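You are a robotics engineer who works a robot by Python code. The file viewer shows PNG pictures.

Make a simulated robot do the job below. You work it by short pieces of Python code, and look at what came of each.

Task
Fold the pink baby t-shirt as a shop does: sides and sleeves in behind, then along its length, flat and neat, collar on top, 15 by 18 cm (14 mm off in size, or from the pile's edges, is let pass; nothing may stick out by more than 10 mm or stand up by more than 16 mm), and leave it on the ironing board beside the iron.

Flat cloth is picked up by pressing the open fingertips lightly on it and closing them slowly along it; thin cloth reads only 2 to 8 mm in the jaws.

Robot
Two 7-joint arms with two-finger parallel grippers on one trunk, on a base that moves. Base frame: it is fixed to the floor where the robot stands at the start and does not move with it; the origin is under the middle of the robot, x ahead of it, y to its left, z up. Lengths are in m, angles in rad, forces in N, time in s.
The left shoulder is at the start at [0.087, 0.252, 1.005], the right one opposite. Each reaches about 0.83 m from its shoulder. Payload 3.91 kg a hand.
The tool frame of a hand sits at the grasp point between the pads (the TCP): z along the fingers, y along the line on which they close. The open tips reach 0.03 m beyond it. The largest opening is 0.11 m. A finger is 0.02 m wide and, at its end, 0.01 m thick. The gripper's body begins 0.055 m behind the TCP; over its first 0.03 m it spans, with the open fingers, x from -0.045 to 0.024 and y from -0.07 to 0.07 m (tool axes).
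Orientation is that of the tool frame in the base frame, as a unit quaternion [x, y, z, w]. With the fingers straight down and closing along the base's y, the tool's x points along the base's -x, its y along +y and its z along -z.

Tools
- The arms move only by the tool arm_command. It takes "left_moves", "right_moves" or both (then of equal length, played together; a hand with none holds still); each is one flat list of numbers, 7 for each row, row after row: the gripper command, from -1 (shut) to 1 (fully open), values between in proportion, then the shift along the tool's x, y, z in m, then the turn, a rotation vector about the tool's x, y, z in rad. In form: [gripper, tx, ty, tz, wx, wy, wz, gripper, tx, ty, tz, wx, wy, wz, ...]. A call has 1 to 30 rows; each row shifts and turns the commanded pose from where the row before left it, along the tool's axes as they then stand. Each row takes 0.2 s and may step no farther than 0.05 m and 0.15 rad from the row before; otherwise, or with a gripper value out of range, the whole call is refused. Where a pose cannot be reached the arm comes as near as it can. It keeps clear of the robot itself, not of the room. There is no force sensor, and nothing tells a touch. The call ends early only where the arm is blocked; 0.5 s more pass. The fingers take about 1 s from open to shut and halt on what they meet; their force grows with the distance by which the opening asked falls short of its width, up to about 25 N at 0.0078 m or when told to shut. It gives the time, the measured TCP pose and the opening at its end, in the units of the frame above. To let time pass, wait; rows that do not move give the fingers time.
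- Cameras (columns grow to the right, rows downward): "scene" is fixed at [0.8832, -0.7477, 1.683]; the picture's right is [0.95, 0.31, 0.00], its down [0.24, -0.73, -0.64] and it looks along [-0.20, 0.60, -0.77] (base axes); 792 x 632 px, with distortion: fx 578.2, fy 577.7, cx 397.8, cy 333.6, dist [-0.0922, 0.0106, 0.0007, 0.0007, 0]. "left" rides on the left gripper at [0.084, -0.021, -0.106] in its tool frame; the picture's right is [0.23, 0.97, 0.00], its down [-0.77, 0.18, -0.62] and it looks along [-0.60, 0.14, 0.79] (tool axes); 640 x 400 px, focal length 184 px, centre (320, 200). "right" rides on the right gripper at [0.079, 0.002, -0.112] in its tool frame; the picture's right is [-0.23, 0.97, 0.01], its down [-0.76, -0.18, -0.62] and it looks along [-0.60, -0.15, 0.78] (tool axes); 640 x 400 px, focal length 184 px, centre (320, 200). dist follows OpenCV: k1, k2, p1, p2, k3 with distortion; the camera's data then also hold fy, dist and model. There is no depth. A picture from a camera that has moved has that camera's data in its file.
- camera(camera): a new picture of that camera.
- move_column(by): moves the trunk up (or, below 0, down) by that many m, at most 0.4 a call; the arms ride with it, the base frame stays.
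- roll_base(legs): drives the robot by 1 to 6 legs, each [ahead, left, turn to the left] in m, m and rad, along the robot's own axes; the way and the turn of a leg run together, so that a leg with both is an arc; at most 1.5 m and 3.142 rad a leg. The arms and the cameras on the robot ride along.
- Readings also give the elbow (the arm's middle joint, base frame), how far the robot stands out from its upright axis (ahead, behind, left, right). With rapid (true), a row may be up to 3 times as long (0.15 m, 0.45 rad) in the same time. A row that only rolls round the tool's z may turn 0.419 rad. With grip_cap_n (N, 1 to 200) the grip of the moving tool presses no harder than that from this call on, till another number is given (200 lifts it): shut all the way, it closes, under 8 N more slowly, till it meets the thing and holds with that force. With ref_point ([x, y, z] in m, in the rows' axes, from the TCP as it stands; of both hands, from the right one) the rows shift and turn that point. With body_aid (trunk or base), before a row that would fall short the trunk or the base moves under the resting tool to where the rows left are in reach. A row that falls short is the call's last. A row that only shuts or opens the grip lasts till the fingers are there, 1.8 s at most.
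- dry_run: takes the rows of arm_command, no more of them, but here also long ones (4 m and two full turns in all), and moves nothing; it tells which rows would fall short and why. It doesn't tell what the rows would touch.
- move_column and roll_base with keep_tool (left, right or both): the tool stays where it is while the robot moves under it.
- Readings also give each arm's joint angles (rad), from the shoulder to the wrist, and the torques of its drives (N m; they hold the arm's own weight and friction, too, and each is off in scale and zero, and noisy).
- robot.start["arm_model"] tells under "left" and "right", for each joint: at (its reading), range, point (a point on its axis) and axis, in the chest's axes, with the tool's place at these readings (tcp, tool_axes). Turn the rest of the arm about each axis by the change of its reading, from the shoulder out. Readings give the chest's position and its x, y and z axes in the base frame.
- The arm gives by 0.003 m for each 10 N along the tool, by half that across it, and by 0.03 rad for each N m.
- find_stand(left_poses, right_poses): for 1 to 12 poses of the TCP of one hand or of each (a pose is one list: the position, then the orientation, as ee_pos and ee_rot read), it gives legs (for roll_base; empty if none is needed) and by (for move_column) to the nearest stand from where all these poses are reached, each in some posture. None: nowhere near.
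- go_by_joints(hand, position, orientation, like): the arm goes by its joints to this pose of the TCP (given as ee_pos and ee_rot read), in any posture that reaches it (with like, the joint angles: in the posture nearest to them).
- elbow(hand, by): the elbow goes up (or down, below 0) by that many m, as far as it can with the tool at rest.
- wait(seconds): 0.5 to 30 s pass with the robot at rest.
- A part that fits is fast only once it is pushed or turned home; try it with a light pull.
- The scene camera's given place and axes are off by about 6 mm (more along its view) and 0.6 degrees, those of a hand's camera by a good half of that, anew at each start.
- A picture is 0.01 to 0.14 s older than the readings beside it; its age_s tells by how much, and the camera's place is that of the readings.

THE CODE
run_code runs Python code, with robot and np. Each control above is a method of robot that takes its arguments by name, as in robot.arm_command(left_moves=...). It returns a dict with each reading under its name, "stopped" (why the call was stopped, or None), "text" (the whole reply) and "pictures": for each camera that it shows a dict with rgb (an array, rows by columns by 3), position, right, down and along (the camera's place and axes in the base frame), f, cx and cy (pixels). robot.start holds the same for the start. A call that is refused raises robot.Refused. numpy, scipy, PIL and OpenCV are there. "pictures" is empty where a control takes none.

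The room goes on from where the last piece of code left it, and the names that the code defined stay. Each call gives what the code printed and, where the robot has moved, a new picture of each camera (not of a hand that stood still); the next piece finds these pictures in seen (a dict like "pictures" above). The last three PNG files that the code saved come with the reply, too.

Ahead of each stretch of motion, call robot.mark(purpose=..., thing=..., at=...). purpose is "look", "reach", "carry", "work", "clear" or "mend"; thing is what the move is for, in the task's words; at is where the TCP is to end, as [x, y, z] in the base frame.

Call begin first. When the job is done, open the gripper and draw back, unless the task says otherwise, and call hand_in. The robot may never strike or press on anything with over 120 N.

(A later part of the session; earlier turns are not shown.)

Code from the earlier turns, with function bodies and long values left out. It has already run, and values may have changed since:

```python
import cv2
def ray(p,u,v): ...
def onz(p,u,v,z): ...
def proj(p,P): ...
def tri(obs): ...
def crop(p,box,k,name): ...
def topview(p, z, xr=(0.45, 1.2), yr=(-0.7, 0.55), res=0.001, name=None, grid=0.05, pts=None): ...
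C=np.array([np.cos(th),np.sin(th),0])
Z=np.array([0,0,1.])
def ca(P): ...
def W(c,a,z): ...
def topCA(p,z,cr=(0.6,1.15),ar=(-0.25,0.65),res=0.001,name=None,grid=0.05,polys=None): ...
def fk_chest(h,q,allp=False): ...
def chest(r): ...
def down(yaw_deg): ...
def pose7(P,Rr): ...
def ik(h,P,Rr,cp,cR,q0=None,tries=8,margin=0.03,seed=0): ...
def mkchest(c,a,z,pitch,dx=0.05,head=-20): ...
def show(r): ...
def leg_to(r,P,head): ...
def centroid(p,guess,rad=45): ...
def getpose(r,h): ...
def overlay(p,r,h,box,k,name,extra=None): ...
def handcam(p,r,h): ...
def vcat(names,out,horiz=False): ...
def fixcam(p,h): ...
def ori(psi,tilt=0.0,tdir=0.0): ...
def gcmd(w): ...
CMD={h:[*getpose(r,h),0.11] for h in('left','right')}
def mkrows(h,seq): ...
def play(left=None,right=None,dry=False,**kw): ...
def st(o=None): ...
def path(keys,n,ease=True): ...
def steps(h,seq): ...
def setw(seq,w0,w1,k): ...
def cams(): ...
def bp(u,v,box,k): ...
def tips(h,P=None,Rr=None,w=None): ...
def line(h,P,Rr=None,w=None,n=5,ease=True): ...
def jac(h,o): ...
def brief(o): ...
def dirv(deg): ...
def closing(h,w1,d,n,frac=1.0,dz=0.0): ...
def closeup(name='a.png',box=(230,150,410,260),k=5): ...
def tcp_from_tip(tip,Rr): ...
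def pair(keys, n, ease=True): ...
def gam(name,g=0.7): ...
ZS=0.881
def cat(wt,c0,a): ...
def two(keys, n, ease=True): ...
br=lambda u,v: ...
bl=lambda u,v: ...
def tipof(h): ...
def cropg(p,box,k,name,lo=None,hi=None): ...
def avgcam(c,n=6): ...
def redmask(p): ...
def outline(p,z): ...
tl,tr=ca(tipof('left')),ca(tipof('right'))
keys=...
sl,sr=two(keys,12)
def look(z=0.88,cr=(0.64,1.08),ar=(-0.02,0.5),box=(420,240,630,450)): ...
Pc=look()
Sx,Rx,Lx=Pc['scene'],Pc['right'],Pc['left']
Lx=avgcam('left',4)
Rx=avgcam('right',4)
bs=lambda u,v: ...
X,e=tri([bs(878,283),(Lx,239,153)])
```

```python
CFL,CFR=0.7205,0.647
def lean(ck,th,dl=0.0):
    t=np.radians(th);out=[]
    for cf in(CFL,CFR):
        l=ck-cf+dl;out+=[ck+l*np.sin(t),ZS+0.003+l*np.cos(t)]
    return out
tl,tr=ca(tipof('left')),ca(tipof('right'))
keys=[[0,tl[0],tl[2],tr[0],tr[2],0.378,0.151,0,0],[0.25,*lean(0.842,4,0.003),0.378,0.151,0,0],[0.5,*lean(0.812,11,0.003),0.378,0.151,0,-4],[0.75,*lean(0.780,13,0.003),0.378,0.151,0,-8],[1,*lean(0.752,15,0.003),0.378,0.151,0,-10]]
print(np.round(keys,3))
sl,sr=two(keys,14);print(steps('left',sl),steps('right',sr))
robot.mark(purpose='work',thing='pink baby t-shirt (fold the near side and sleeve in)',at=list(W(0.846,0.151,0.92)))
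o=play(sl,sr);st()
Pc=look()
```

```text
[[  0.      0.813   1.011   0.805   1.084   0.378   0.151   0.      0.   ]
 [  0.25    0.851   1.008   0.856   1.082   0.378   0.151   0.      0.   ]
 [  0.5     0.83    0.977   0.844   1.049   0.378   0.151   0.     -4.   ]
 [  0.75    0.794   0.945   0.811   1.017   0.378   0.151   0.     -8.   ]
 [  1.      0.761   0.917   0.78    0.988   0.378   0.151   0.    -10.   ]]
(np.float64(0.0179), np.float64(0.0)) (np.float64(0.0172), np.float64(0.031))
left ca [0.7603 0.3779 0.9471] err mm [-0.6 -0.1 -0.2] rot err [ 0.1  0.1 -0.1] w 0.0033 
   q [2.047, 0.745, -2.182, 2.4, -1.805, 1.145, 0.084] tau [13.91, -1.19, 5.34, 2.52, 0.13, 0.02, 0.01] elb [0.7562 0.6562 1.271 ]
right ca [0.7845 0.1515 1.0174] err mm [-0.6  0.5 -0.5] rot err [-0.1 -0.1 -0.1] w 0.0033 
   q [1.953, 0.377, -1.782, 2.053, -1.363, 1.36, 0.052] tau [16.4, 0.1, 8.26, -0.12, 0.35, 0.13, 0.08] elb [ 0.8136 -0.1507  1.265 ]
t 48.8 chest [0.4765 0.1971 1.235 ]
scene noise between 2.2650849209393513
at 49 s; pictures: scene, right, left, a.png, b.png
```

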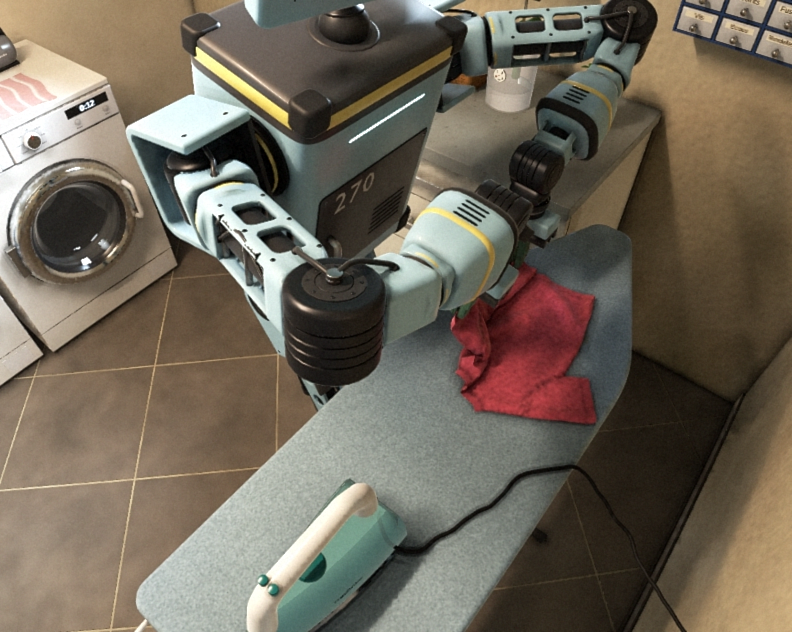

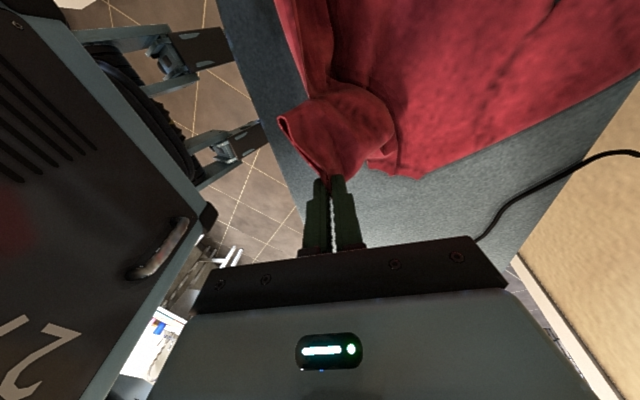

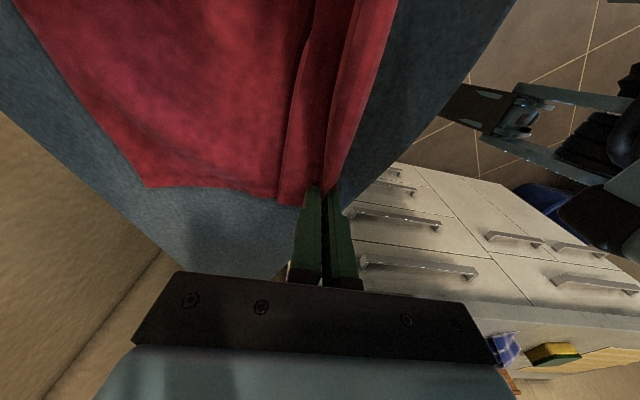

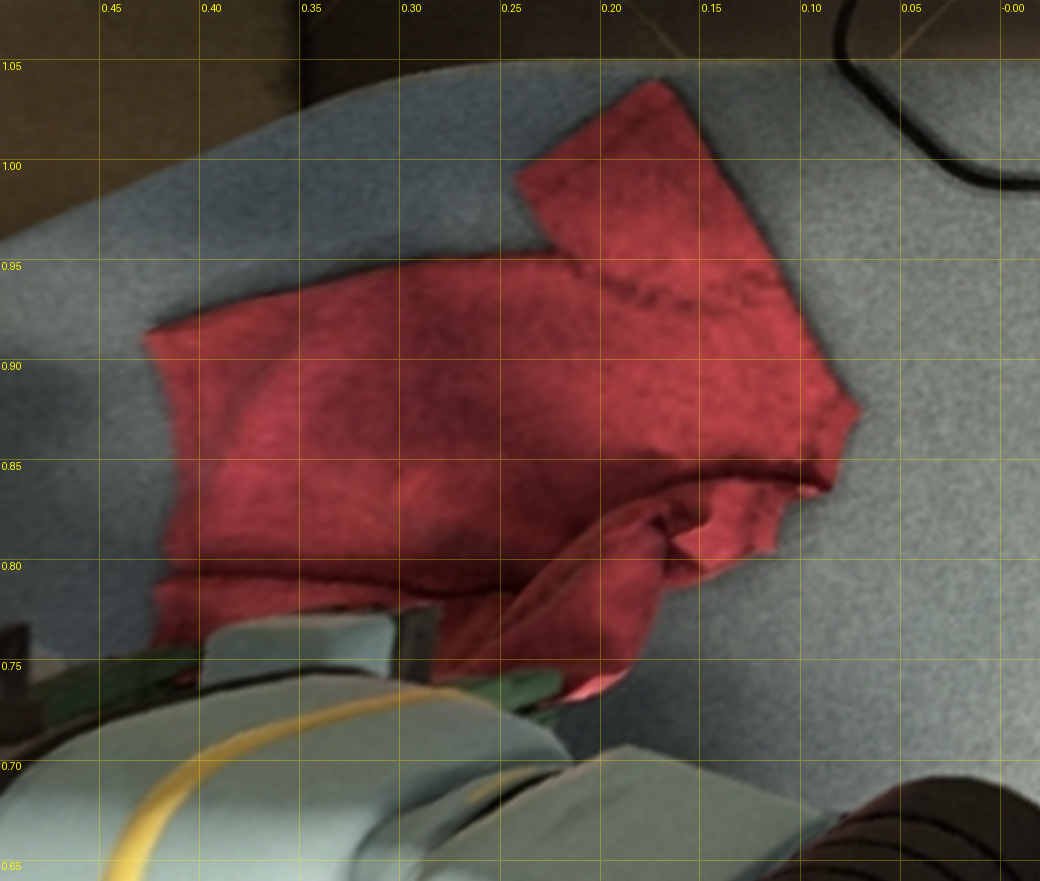

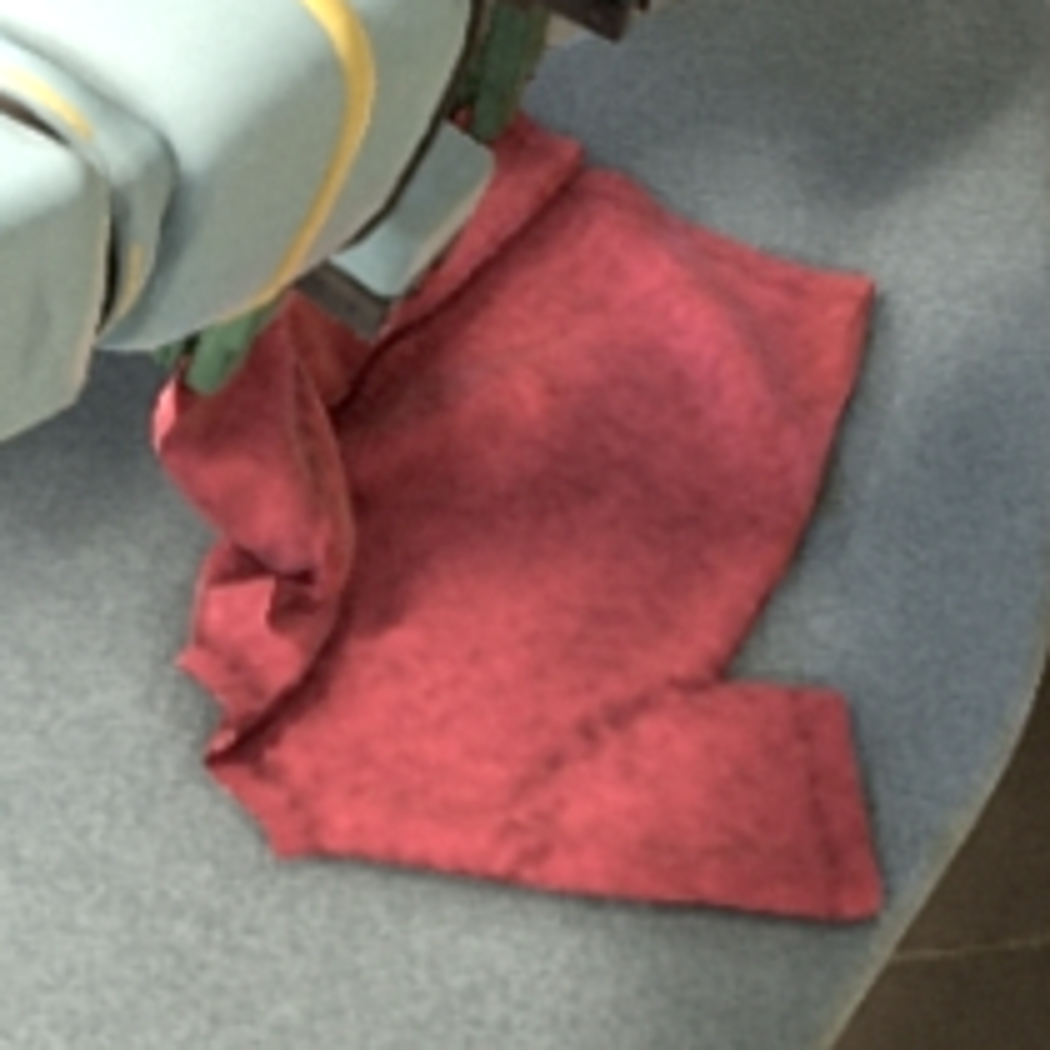

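```python
tl,tr=ca(tipof('left')),ca(tipof('right'))
keys=[[0,tl[0],tl[2],tr[0],tr[2],0.378,0.151,0,-10],[0.5,0.778,0.965,0.778,1.04,0.378,0.150,0,-5],[1,*cat(0.055,0.8205,0.028),0.377,0.149,0,0]]
print(np.round(keys,3))
sl,sr=two(keys,7);print(steps('left',sl),steps('right',sr))
robot.mark(purpose='mend',thing='pink baby t-shirt (lift the pleats out and lay it flat)',at=list(W(0.65,0.15,0.92)))
o=play(sl,sr)
Pc=look()
```

```text
[[  0.      0.761   0.917   0.78    0.988   0.378   0.151   0.    -10.   ]
 [  0.5     0.778   0.965   0.778   1.04    0.378   0.15    0.     -5.   ]
 [  1.      0.808   1.014   0.797   1.086   0.377   0.149   0.      0.   ]]
(np.float64(0.0195), np.float64(0.0)) (np.float64(0.018), np.float64(0.032))
scene noise between 2.390756190597963
at 51 s; pictures: scene, right, left, a.png, b.png
```

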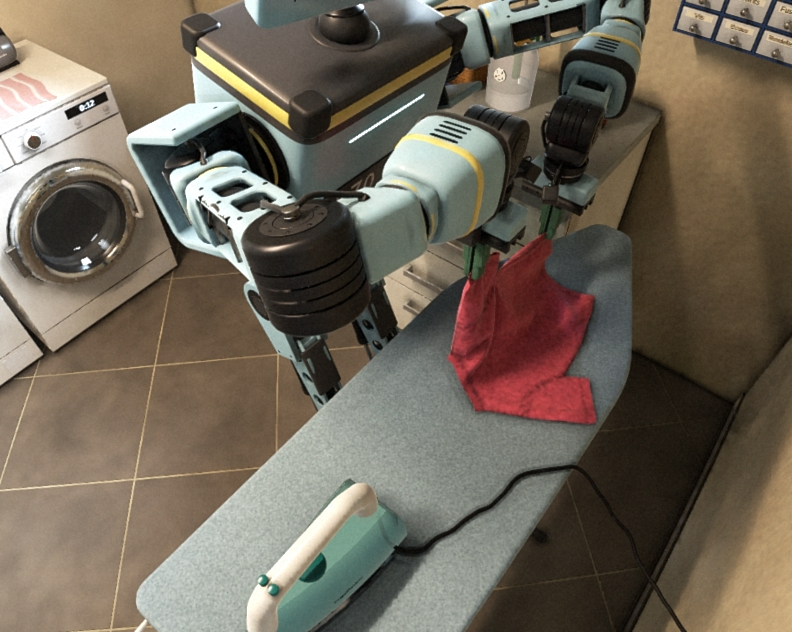

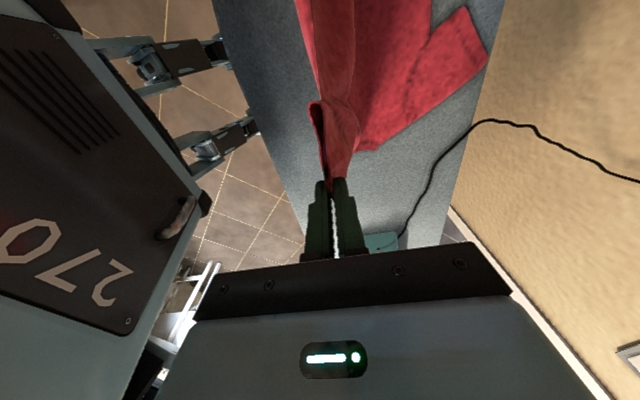

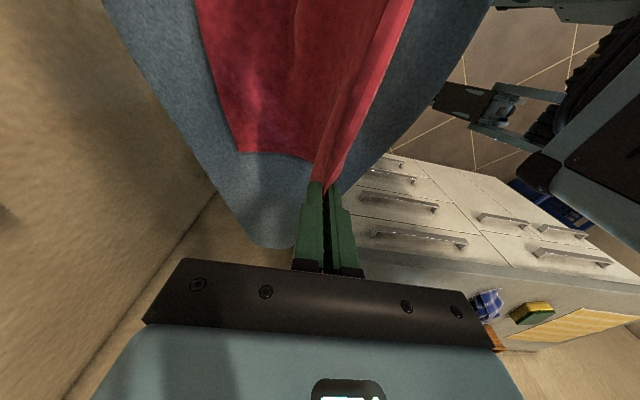

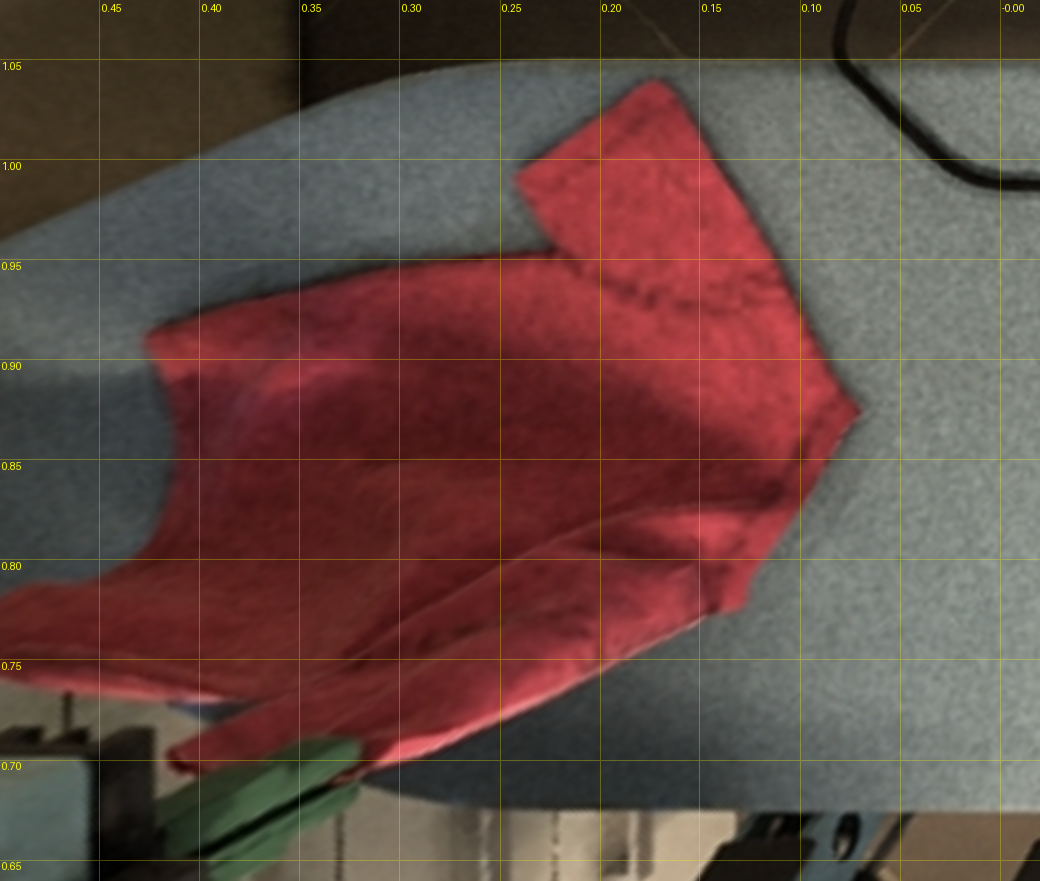

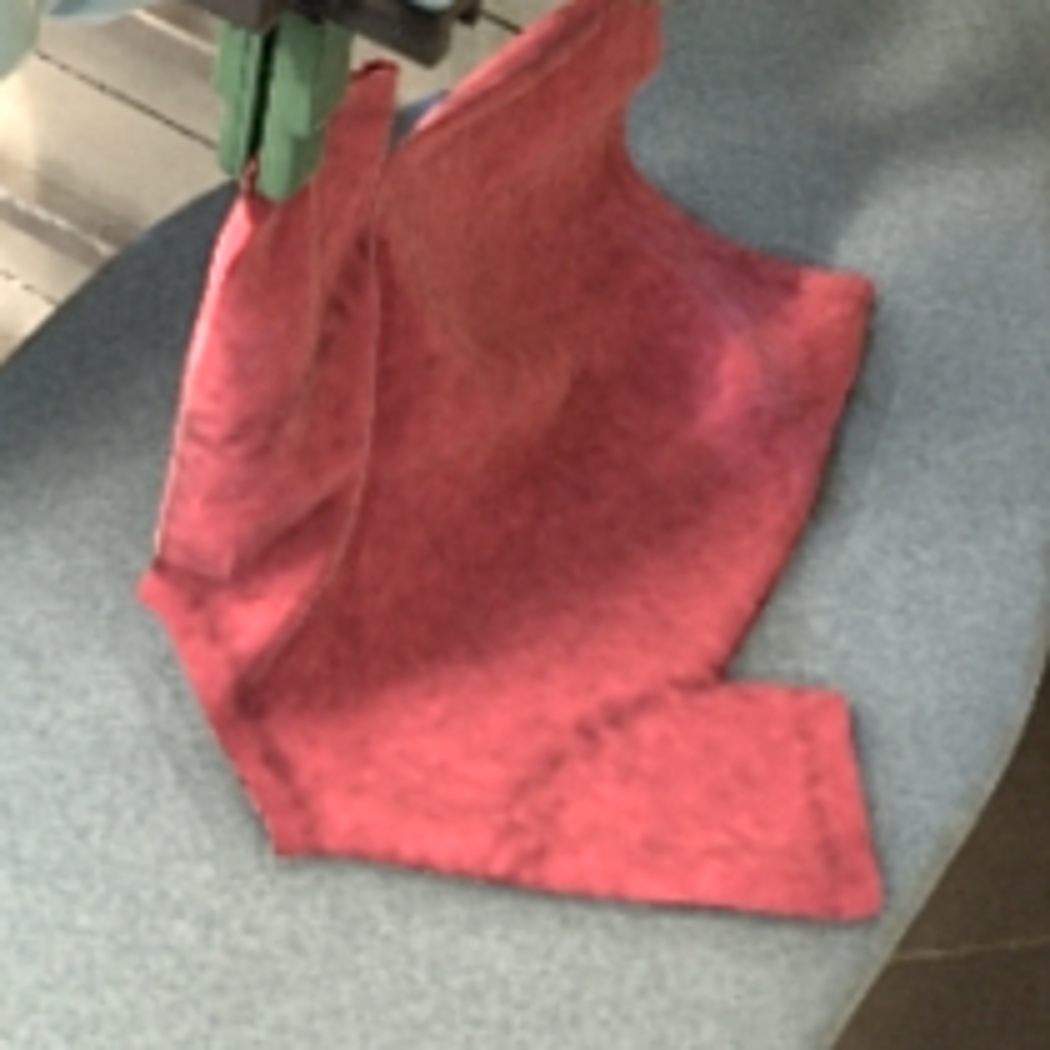

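```python
tl,tr=ca(tipof('left')),ca(tipof('right'))
keys=[[0,tl[0],tl[2],tr[0],tr[2],0.377,0.149,0,0],[0.35,*cat(0.005,0.8205,0.035),0.372,0.142,0,0],[0.7,*cat(-0.05,0.8205,0.04),0.375,0.146,-4,-5],[1,0.7215,0.891,0.664,0.93,0.379,0.152,-6,-10]]
print(np.round(keys,3))
sl,sr=two(keys,14);print(steps('left',sl),steps('right',sr))
o_=play(sl,sr,dry=True)
if 'every row' in o_['text']:
    o=play(sl,sr);st();Pc=look();cropg(Pc['left'],(200,60,440,260),5,'c.png')
```

```text
[[  0.      0.808   1.014   0.797   1.086   0.377   0.149   0.      0.   ]
 [  0.35    0.762   0.961   0.744   1.031   0.372   0.142   0.      0.   ]
 [  0.7     0.728   0.909   0.697   0.974   0.375   0.146  -4.     -5.   ]
 [  1.      0.722   0.891   0.664   0.93    0.379   0.152  -6.    -10.   ]]
(np.float64(0.0184), np.float64(0.024)) (np.float64(0.0195), np.float64(0.029))
every row is in reach
left ca [0.724  0.379  0.9214] err mm [-0.6 -0.   0.6] rot err [ 0.   0.  -0.1] w 0.0033 
   q [1.923, 0.759, -2.166, 2.419, -1.824, 1.162, 0.098] tau [12.59, -1.29, 4.75, 3.87, 0.1, 0.16, 0.07] elb [0.756  0.6594 1.2391]
right ca [0.6691 0.1519 0.9591] err mm [-0.1 -0.1 -0.4] rot err [-0. -0. -0.] w 0.0033 
   q [1.859, 0.274, -1.915, 2.344, -1.623, 1.227, 0.471] tau [13.2, 0.79, 7.33, 1.41, 0.24, -0.2, -0.03] elb [ 0.8234 -0.1184  1.232 ]
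t 54.4 chest [0.4765 0.1972 1.2352]
scene noise between 2.260940763116396
at 54 s; pictures: scene, right, left, a.png, b.png, c.png
```

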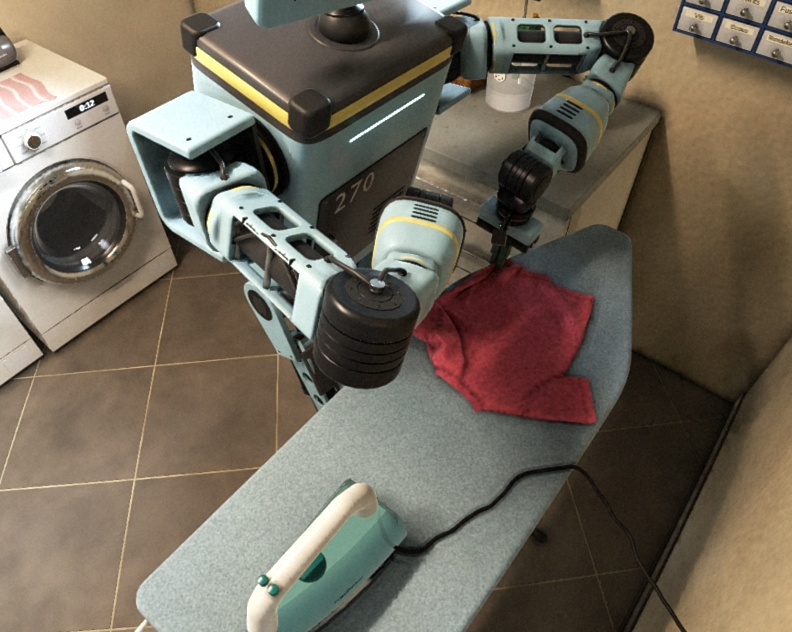

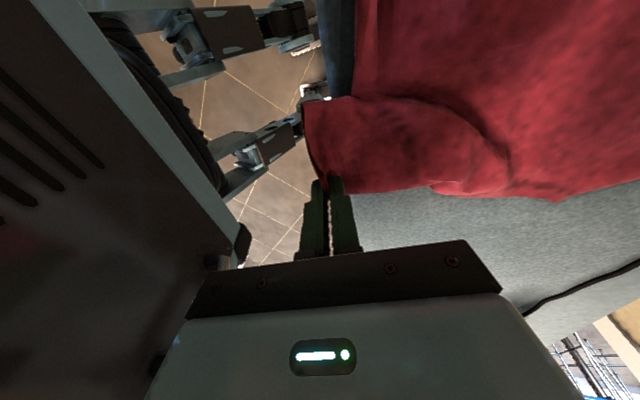

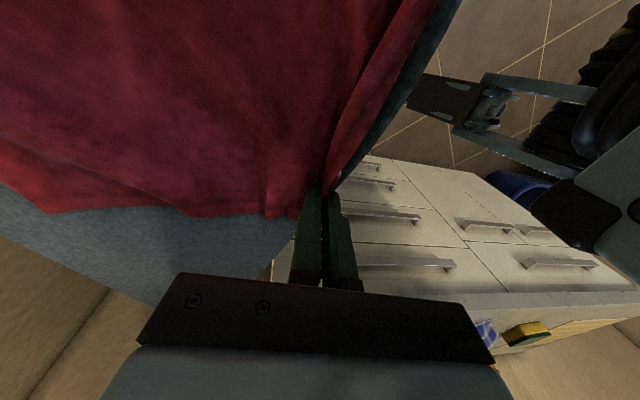

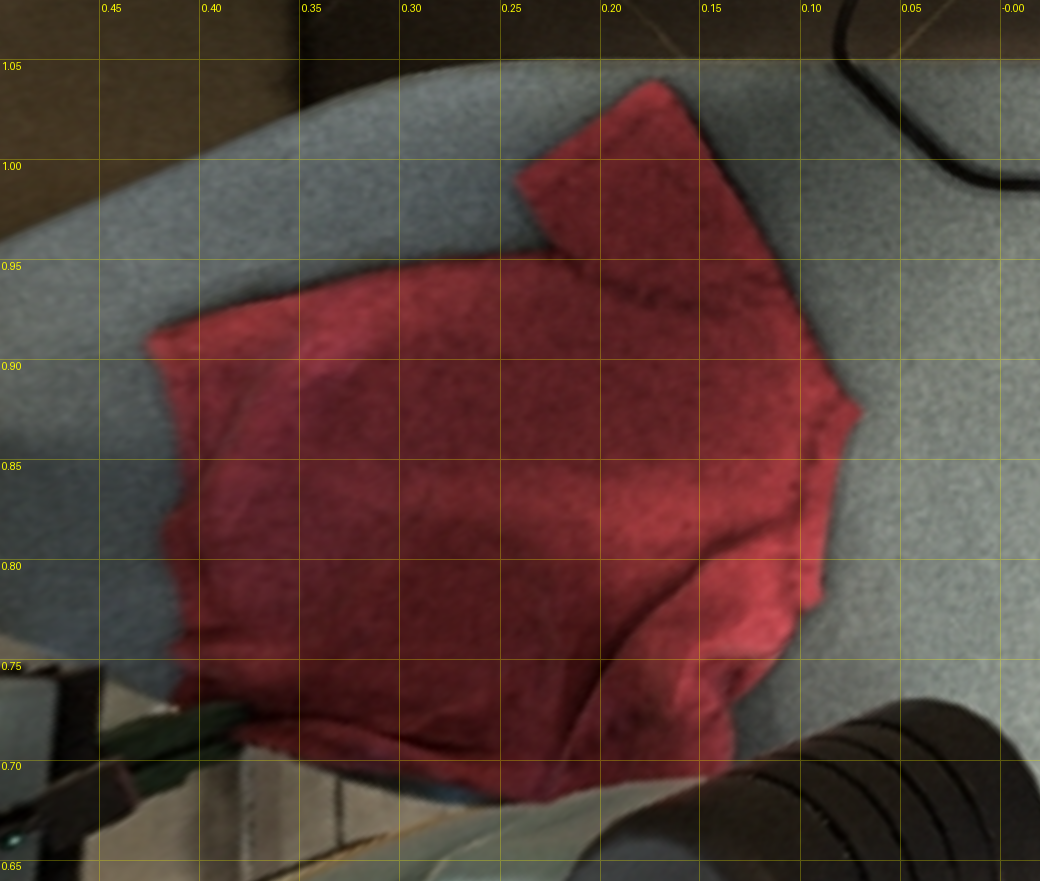

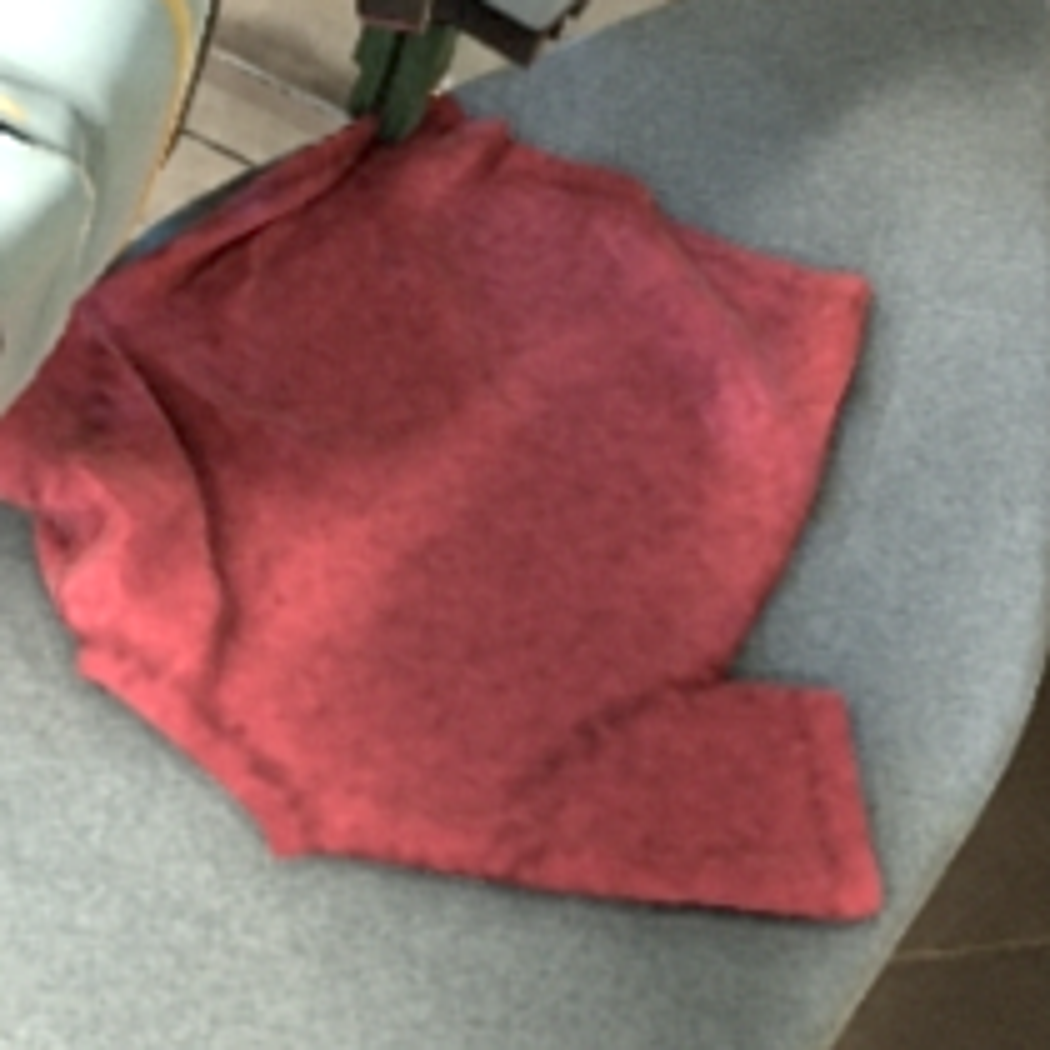

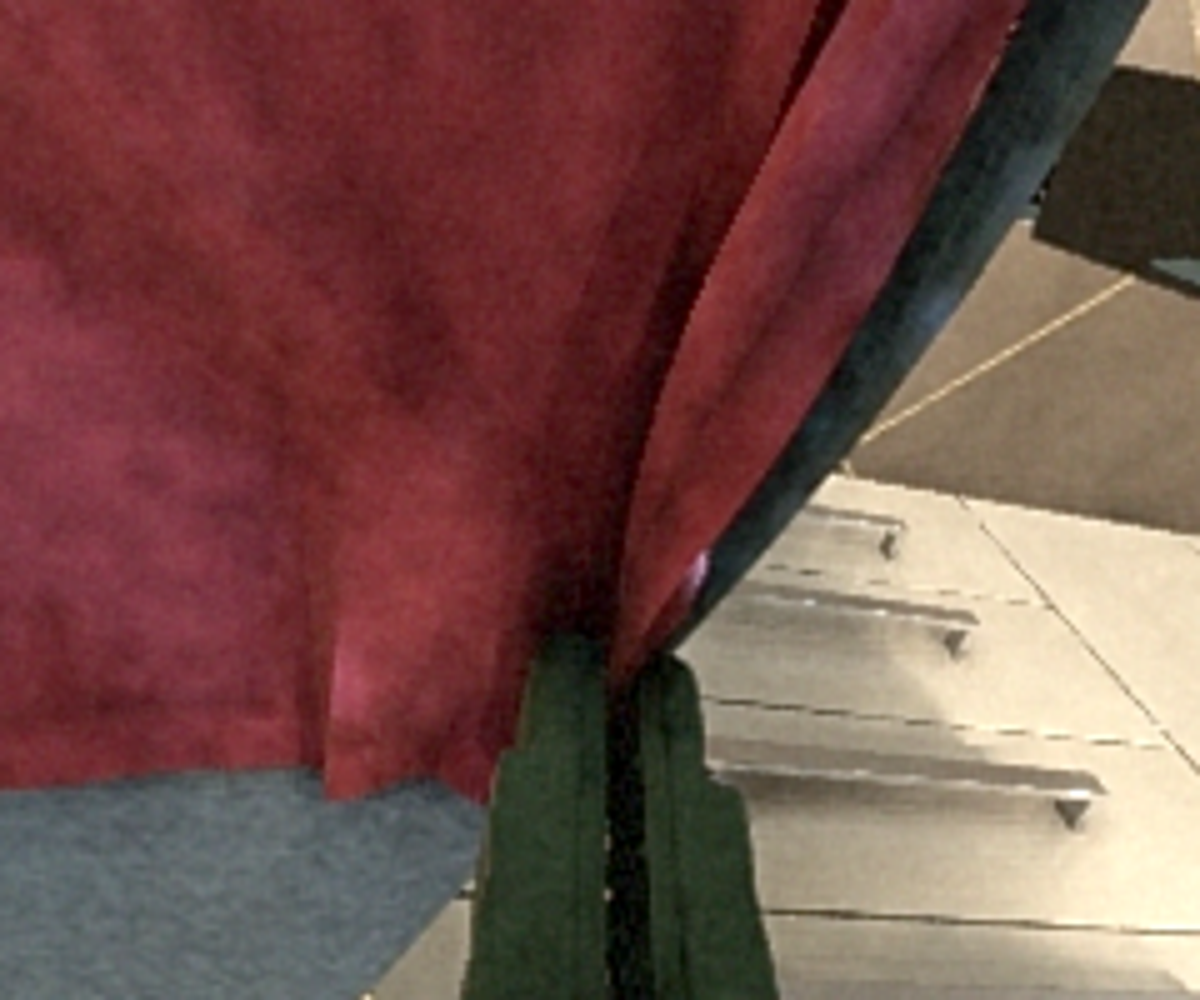

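```python
robot.mark(purpose='mend',thing='pink baby t-shirt (let the doubled hem edge unroll in the jaws)',at=list(W(0.727,0.38,0.921)))
Rl=ori(90,-2,0)
a_=line('left',tcp_from_tip(W(0.715,0.380,0.891),Rl),Rl,n=2)
Pn=a_[-1][0]
for w in(0.011,0.018,0.025,0.032): a_.append((Pn+C*(w-0.004)/2+Z*0.0005,Rl,w))
o_=play(a_,dry=True)
if 'every row' in o_['text']:
    o=play(a_);st();Pc=look();cropg(Pc['left'],(200,60,440,260),5,'c.png')
```

```text
every row is in reach
left ca [0.7302 0.3799 0.9215] err mm [ 0.2 -0.1  0. ] rot err [ 0.3  0.2 -0.1] w 0.0317 
   q [1.922, 0.763, -2.168, 2.44, -1.906, 1.178, 0.145] tau [13.05, -1.54, 4.65, 3.21, 0.12, -0.08, 0.03] elb [0.7559 0.6602 1.2381]
right ca [0.6693 0.152  0.9594] err mm [ 0.1 -0.  -0.1] rot err [-0. -0. -0.] w 0.0033 
   q [1.859, 0.274, -1.913, 2.344, -1.621, 1.227, 0.471] tau [13.21, -0.04, 7.0, 1.32, 0.16, -0.14, 0.01] elb [ 0.8234 -0.1184  1.232 ]
t 55.9 chest [0.4767 0.197  1.2352]
scene noise between 2.2687649171035247
at 56 s; pictures: scene, left, a.png, b.png, c.png
```

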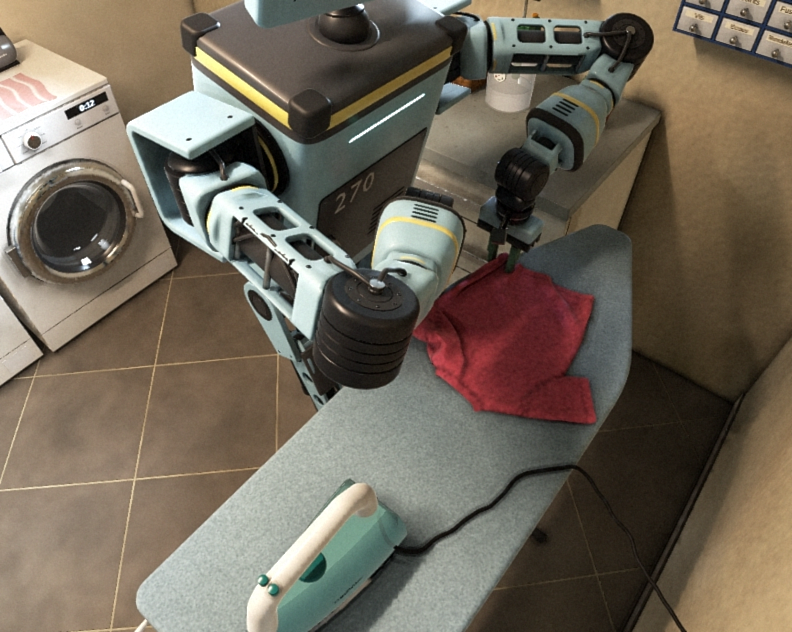

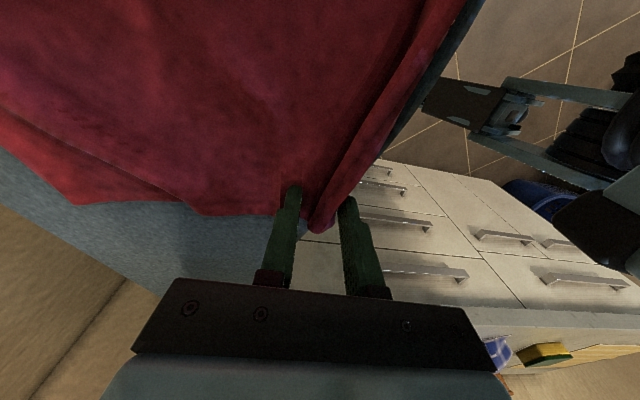

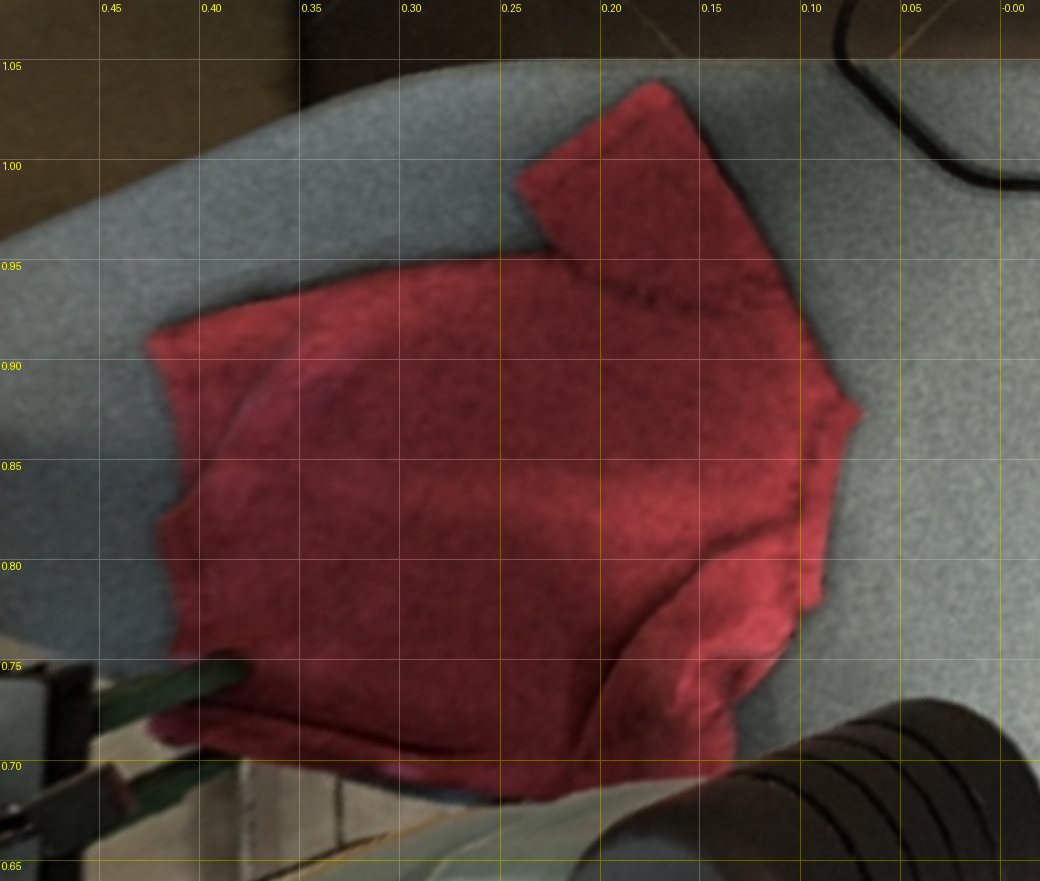

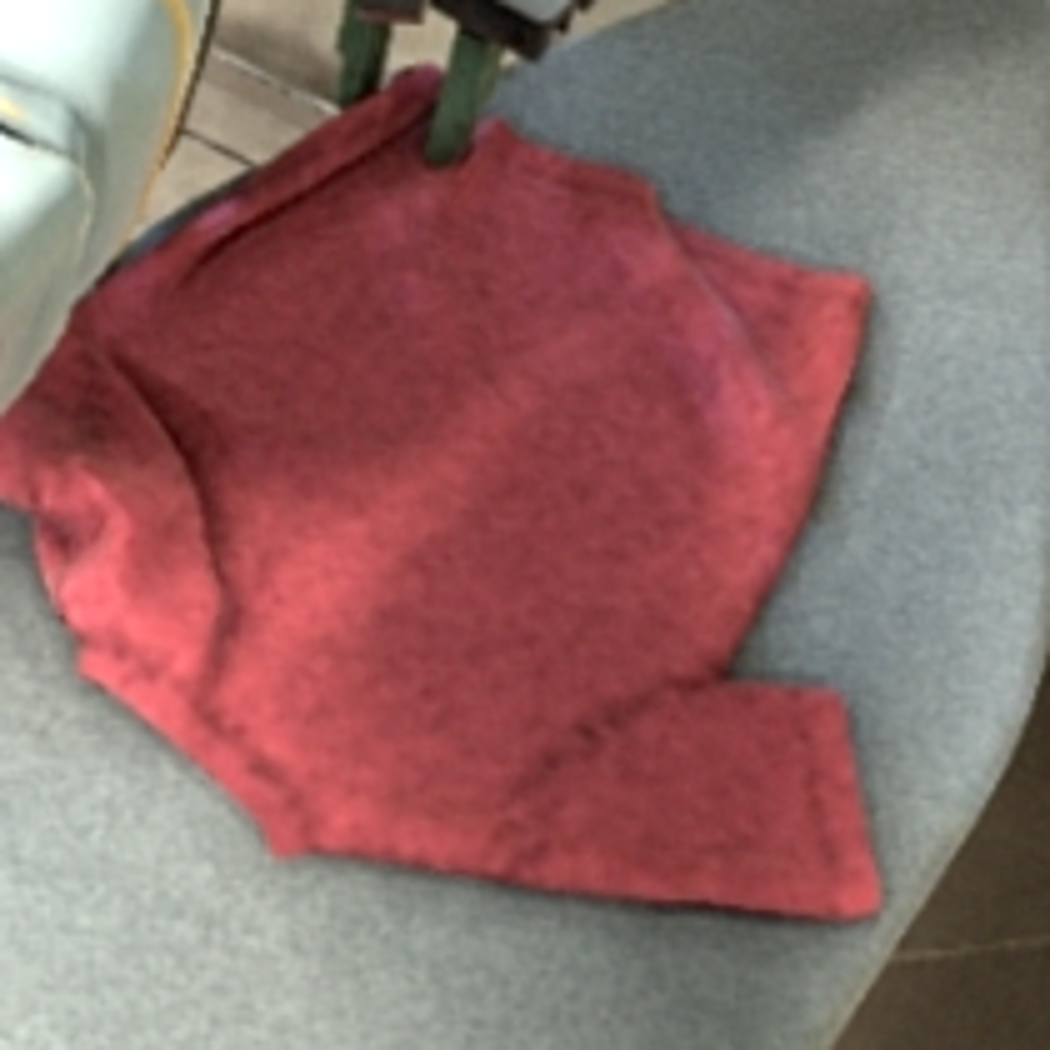

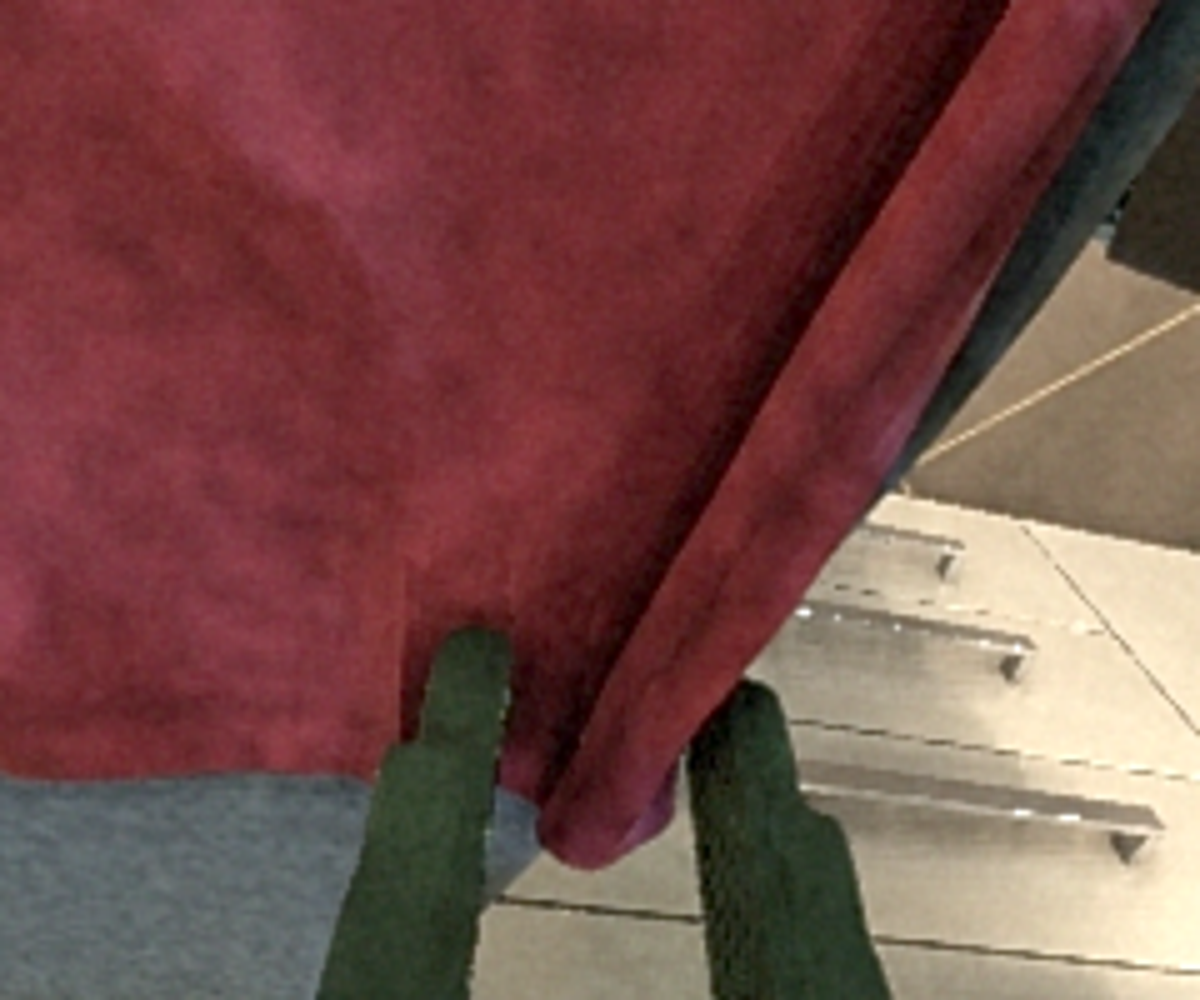

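```python
Sx=Pc['scene'];Lx=avgcam('left',4)
print(tri([(Sx,*bp(438,72,(420,240),5)),(Lx,*bp(545,845,(200,60),5))]))
X,e=tri([(Sx,*bp(438,72,(420,240),5)),(Lx,*bp(545,845,(200,60),5))]);print(ca(X))
X,e=tri([(Sx,*bp(650,183,(420,240),5)),(Lx,200,214)]);print('hem ripple',ca(X),e)
X,e=tri([(Sx,*bp(868,283,(420,240),5)),(Lx,75,205)]);print('hem L',ca(X),e)
cropg(Sx,(470,235,540,295),14,'a.png');cropg(Lx,(270,160,380,250),10,'b.png');cropg(Lx,(0,80,300,240),4,'c.png')
```

```text
left noise between 4.745125
(array([0.82435011, 0.1067638 , 0.92122391]), [np.float64(0.0005080925943690441), np.float64(0.0005080925943690148)])
[0.7381 0.3823 0.9212]
hem ripple [0.8236 0.4086 0.8946] [np.float64(0.0016060225145418253), np.float64(0.0016060225145417076)]
hem L [0.9142 0.4168 0.8927] [np.float64(0.0027494517176183944), np.float64(0.0027494517176182703)]
at 56 s; pictures: a.png, b.png, c.png
```

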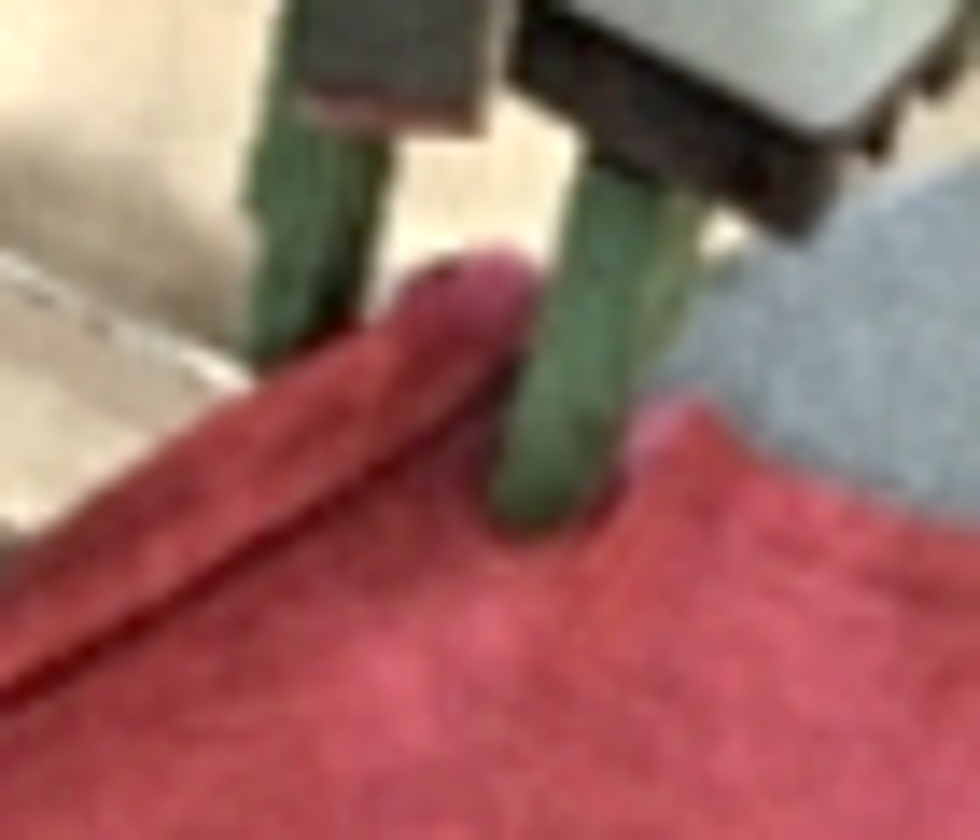

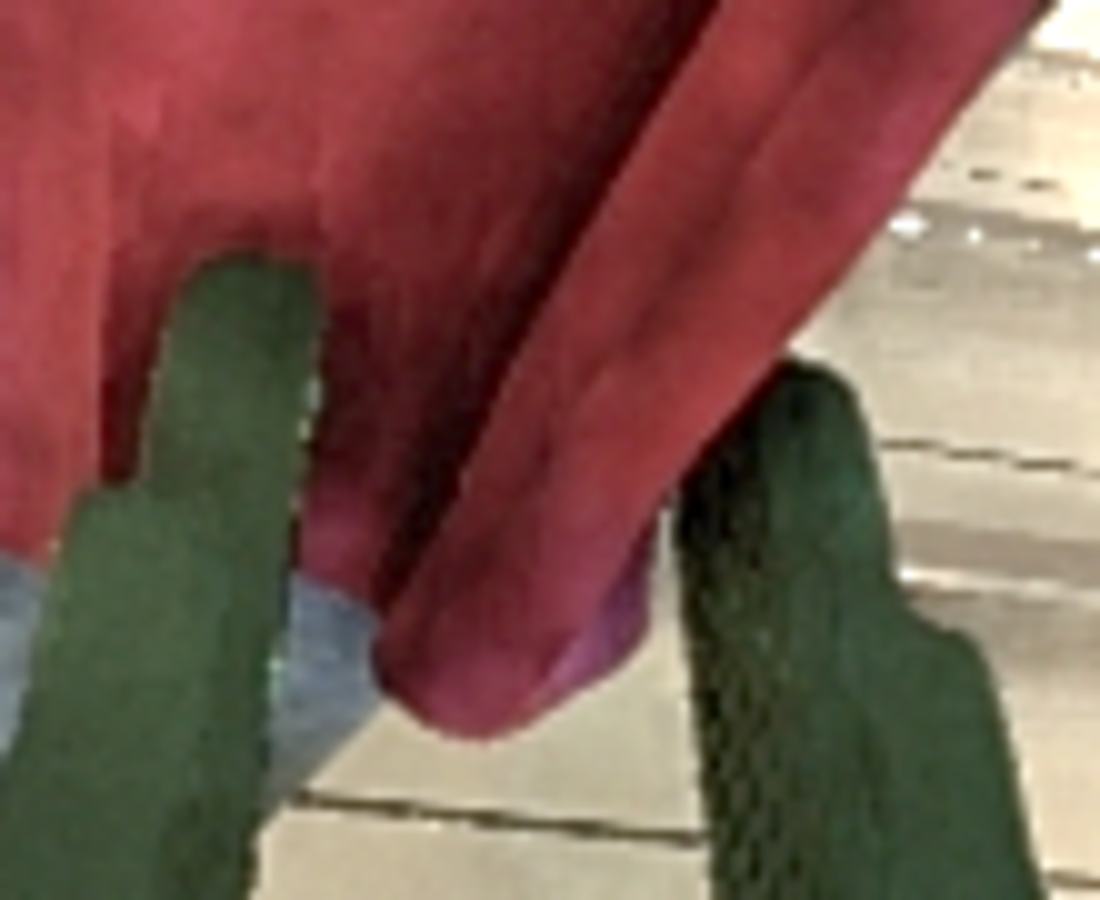

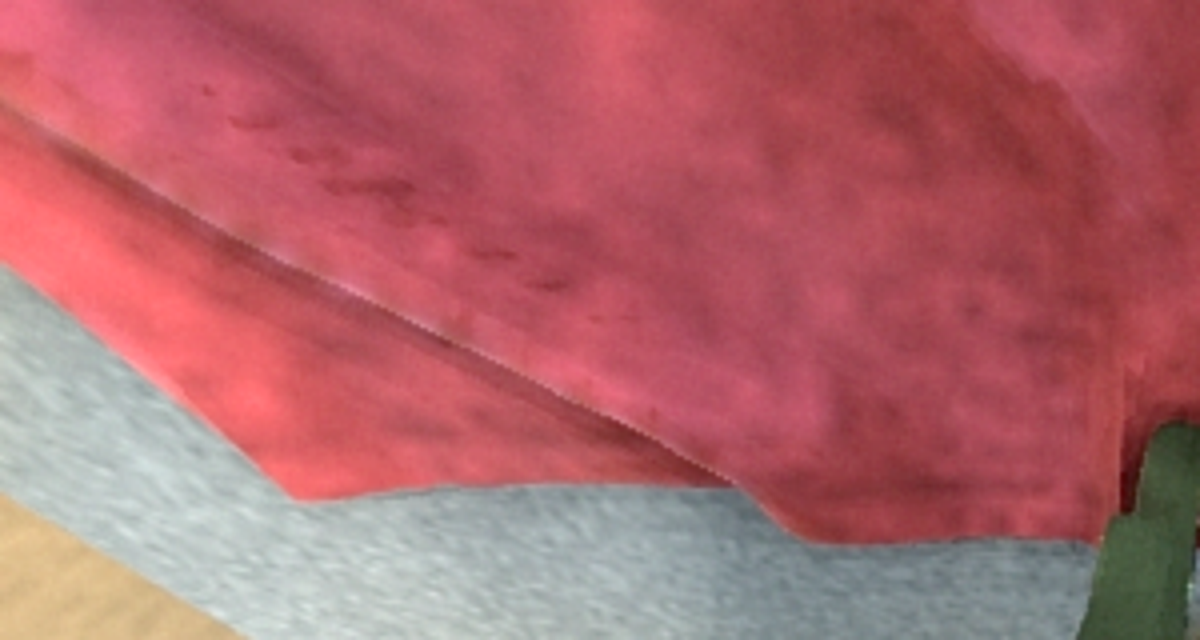

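```python
Pn=CMD['left'][0]-C*0.014
a_=[(Pn+C*(w-0.004)/2+Z*dz,Rl,w) for w,dz in((0.027,0.0),(0.022,0.001),(0.018,0.004),(0.014,0.008),(0.010,0.012))]
o=play(a_);st();Lx=avgcam('left',4);cropg(Lx,(250,120,400,250),7,'a.png');Sx=avgcam('scene',3);cropg(Sx,(440,235,540,315),10,'b.png')
```

```text
left ca [0.7187 0.3797 0.9332] err mm [-0.4 -0.3 -0.3] rot err [ 0.2  0.1 -0.1] w 0.0095 
   q [1.937, 0.771, -2.154, 2.491, -1.897, 1.203, 0.18] tau [12.22, -1.65, 4.87, 3.27, 0.19, 0.06, 0.08] elb [0.7529 0.6625 1.243 ]
right ca [0.6692 0.152  0.9594] err mm [-0.1  0.  -0.1] rot err [-0. -0. -0.] w 0.0033 
   q [1.859, 0.274, -1.913, 2.344, -1.621, 1.227, 0.471] tau [13.79, 0.04, 7.0, 1.5, 0.18, -0.05, 0.09] elb [ 0.8234 -0.1184  1.232 ]
t 57.2 chest [0.4765 0.1972 1.2352]
left noise between 3.7832005208333332
scene noise between 2.2650949100711757
at 57 s; pictures: scene, left, a.png, b.png
```

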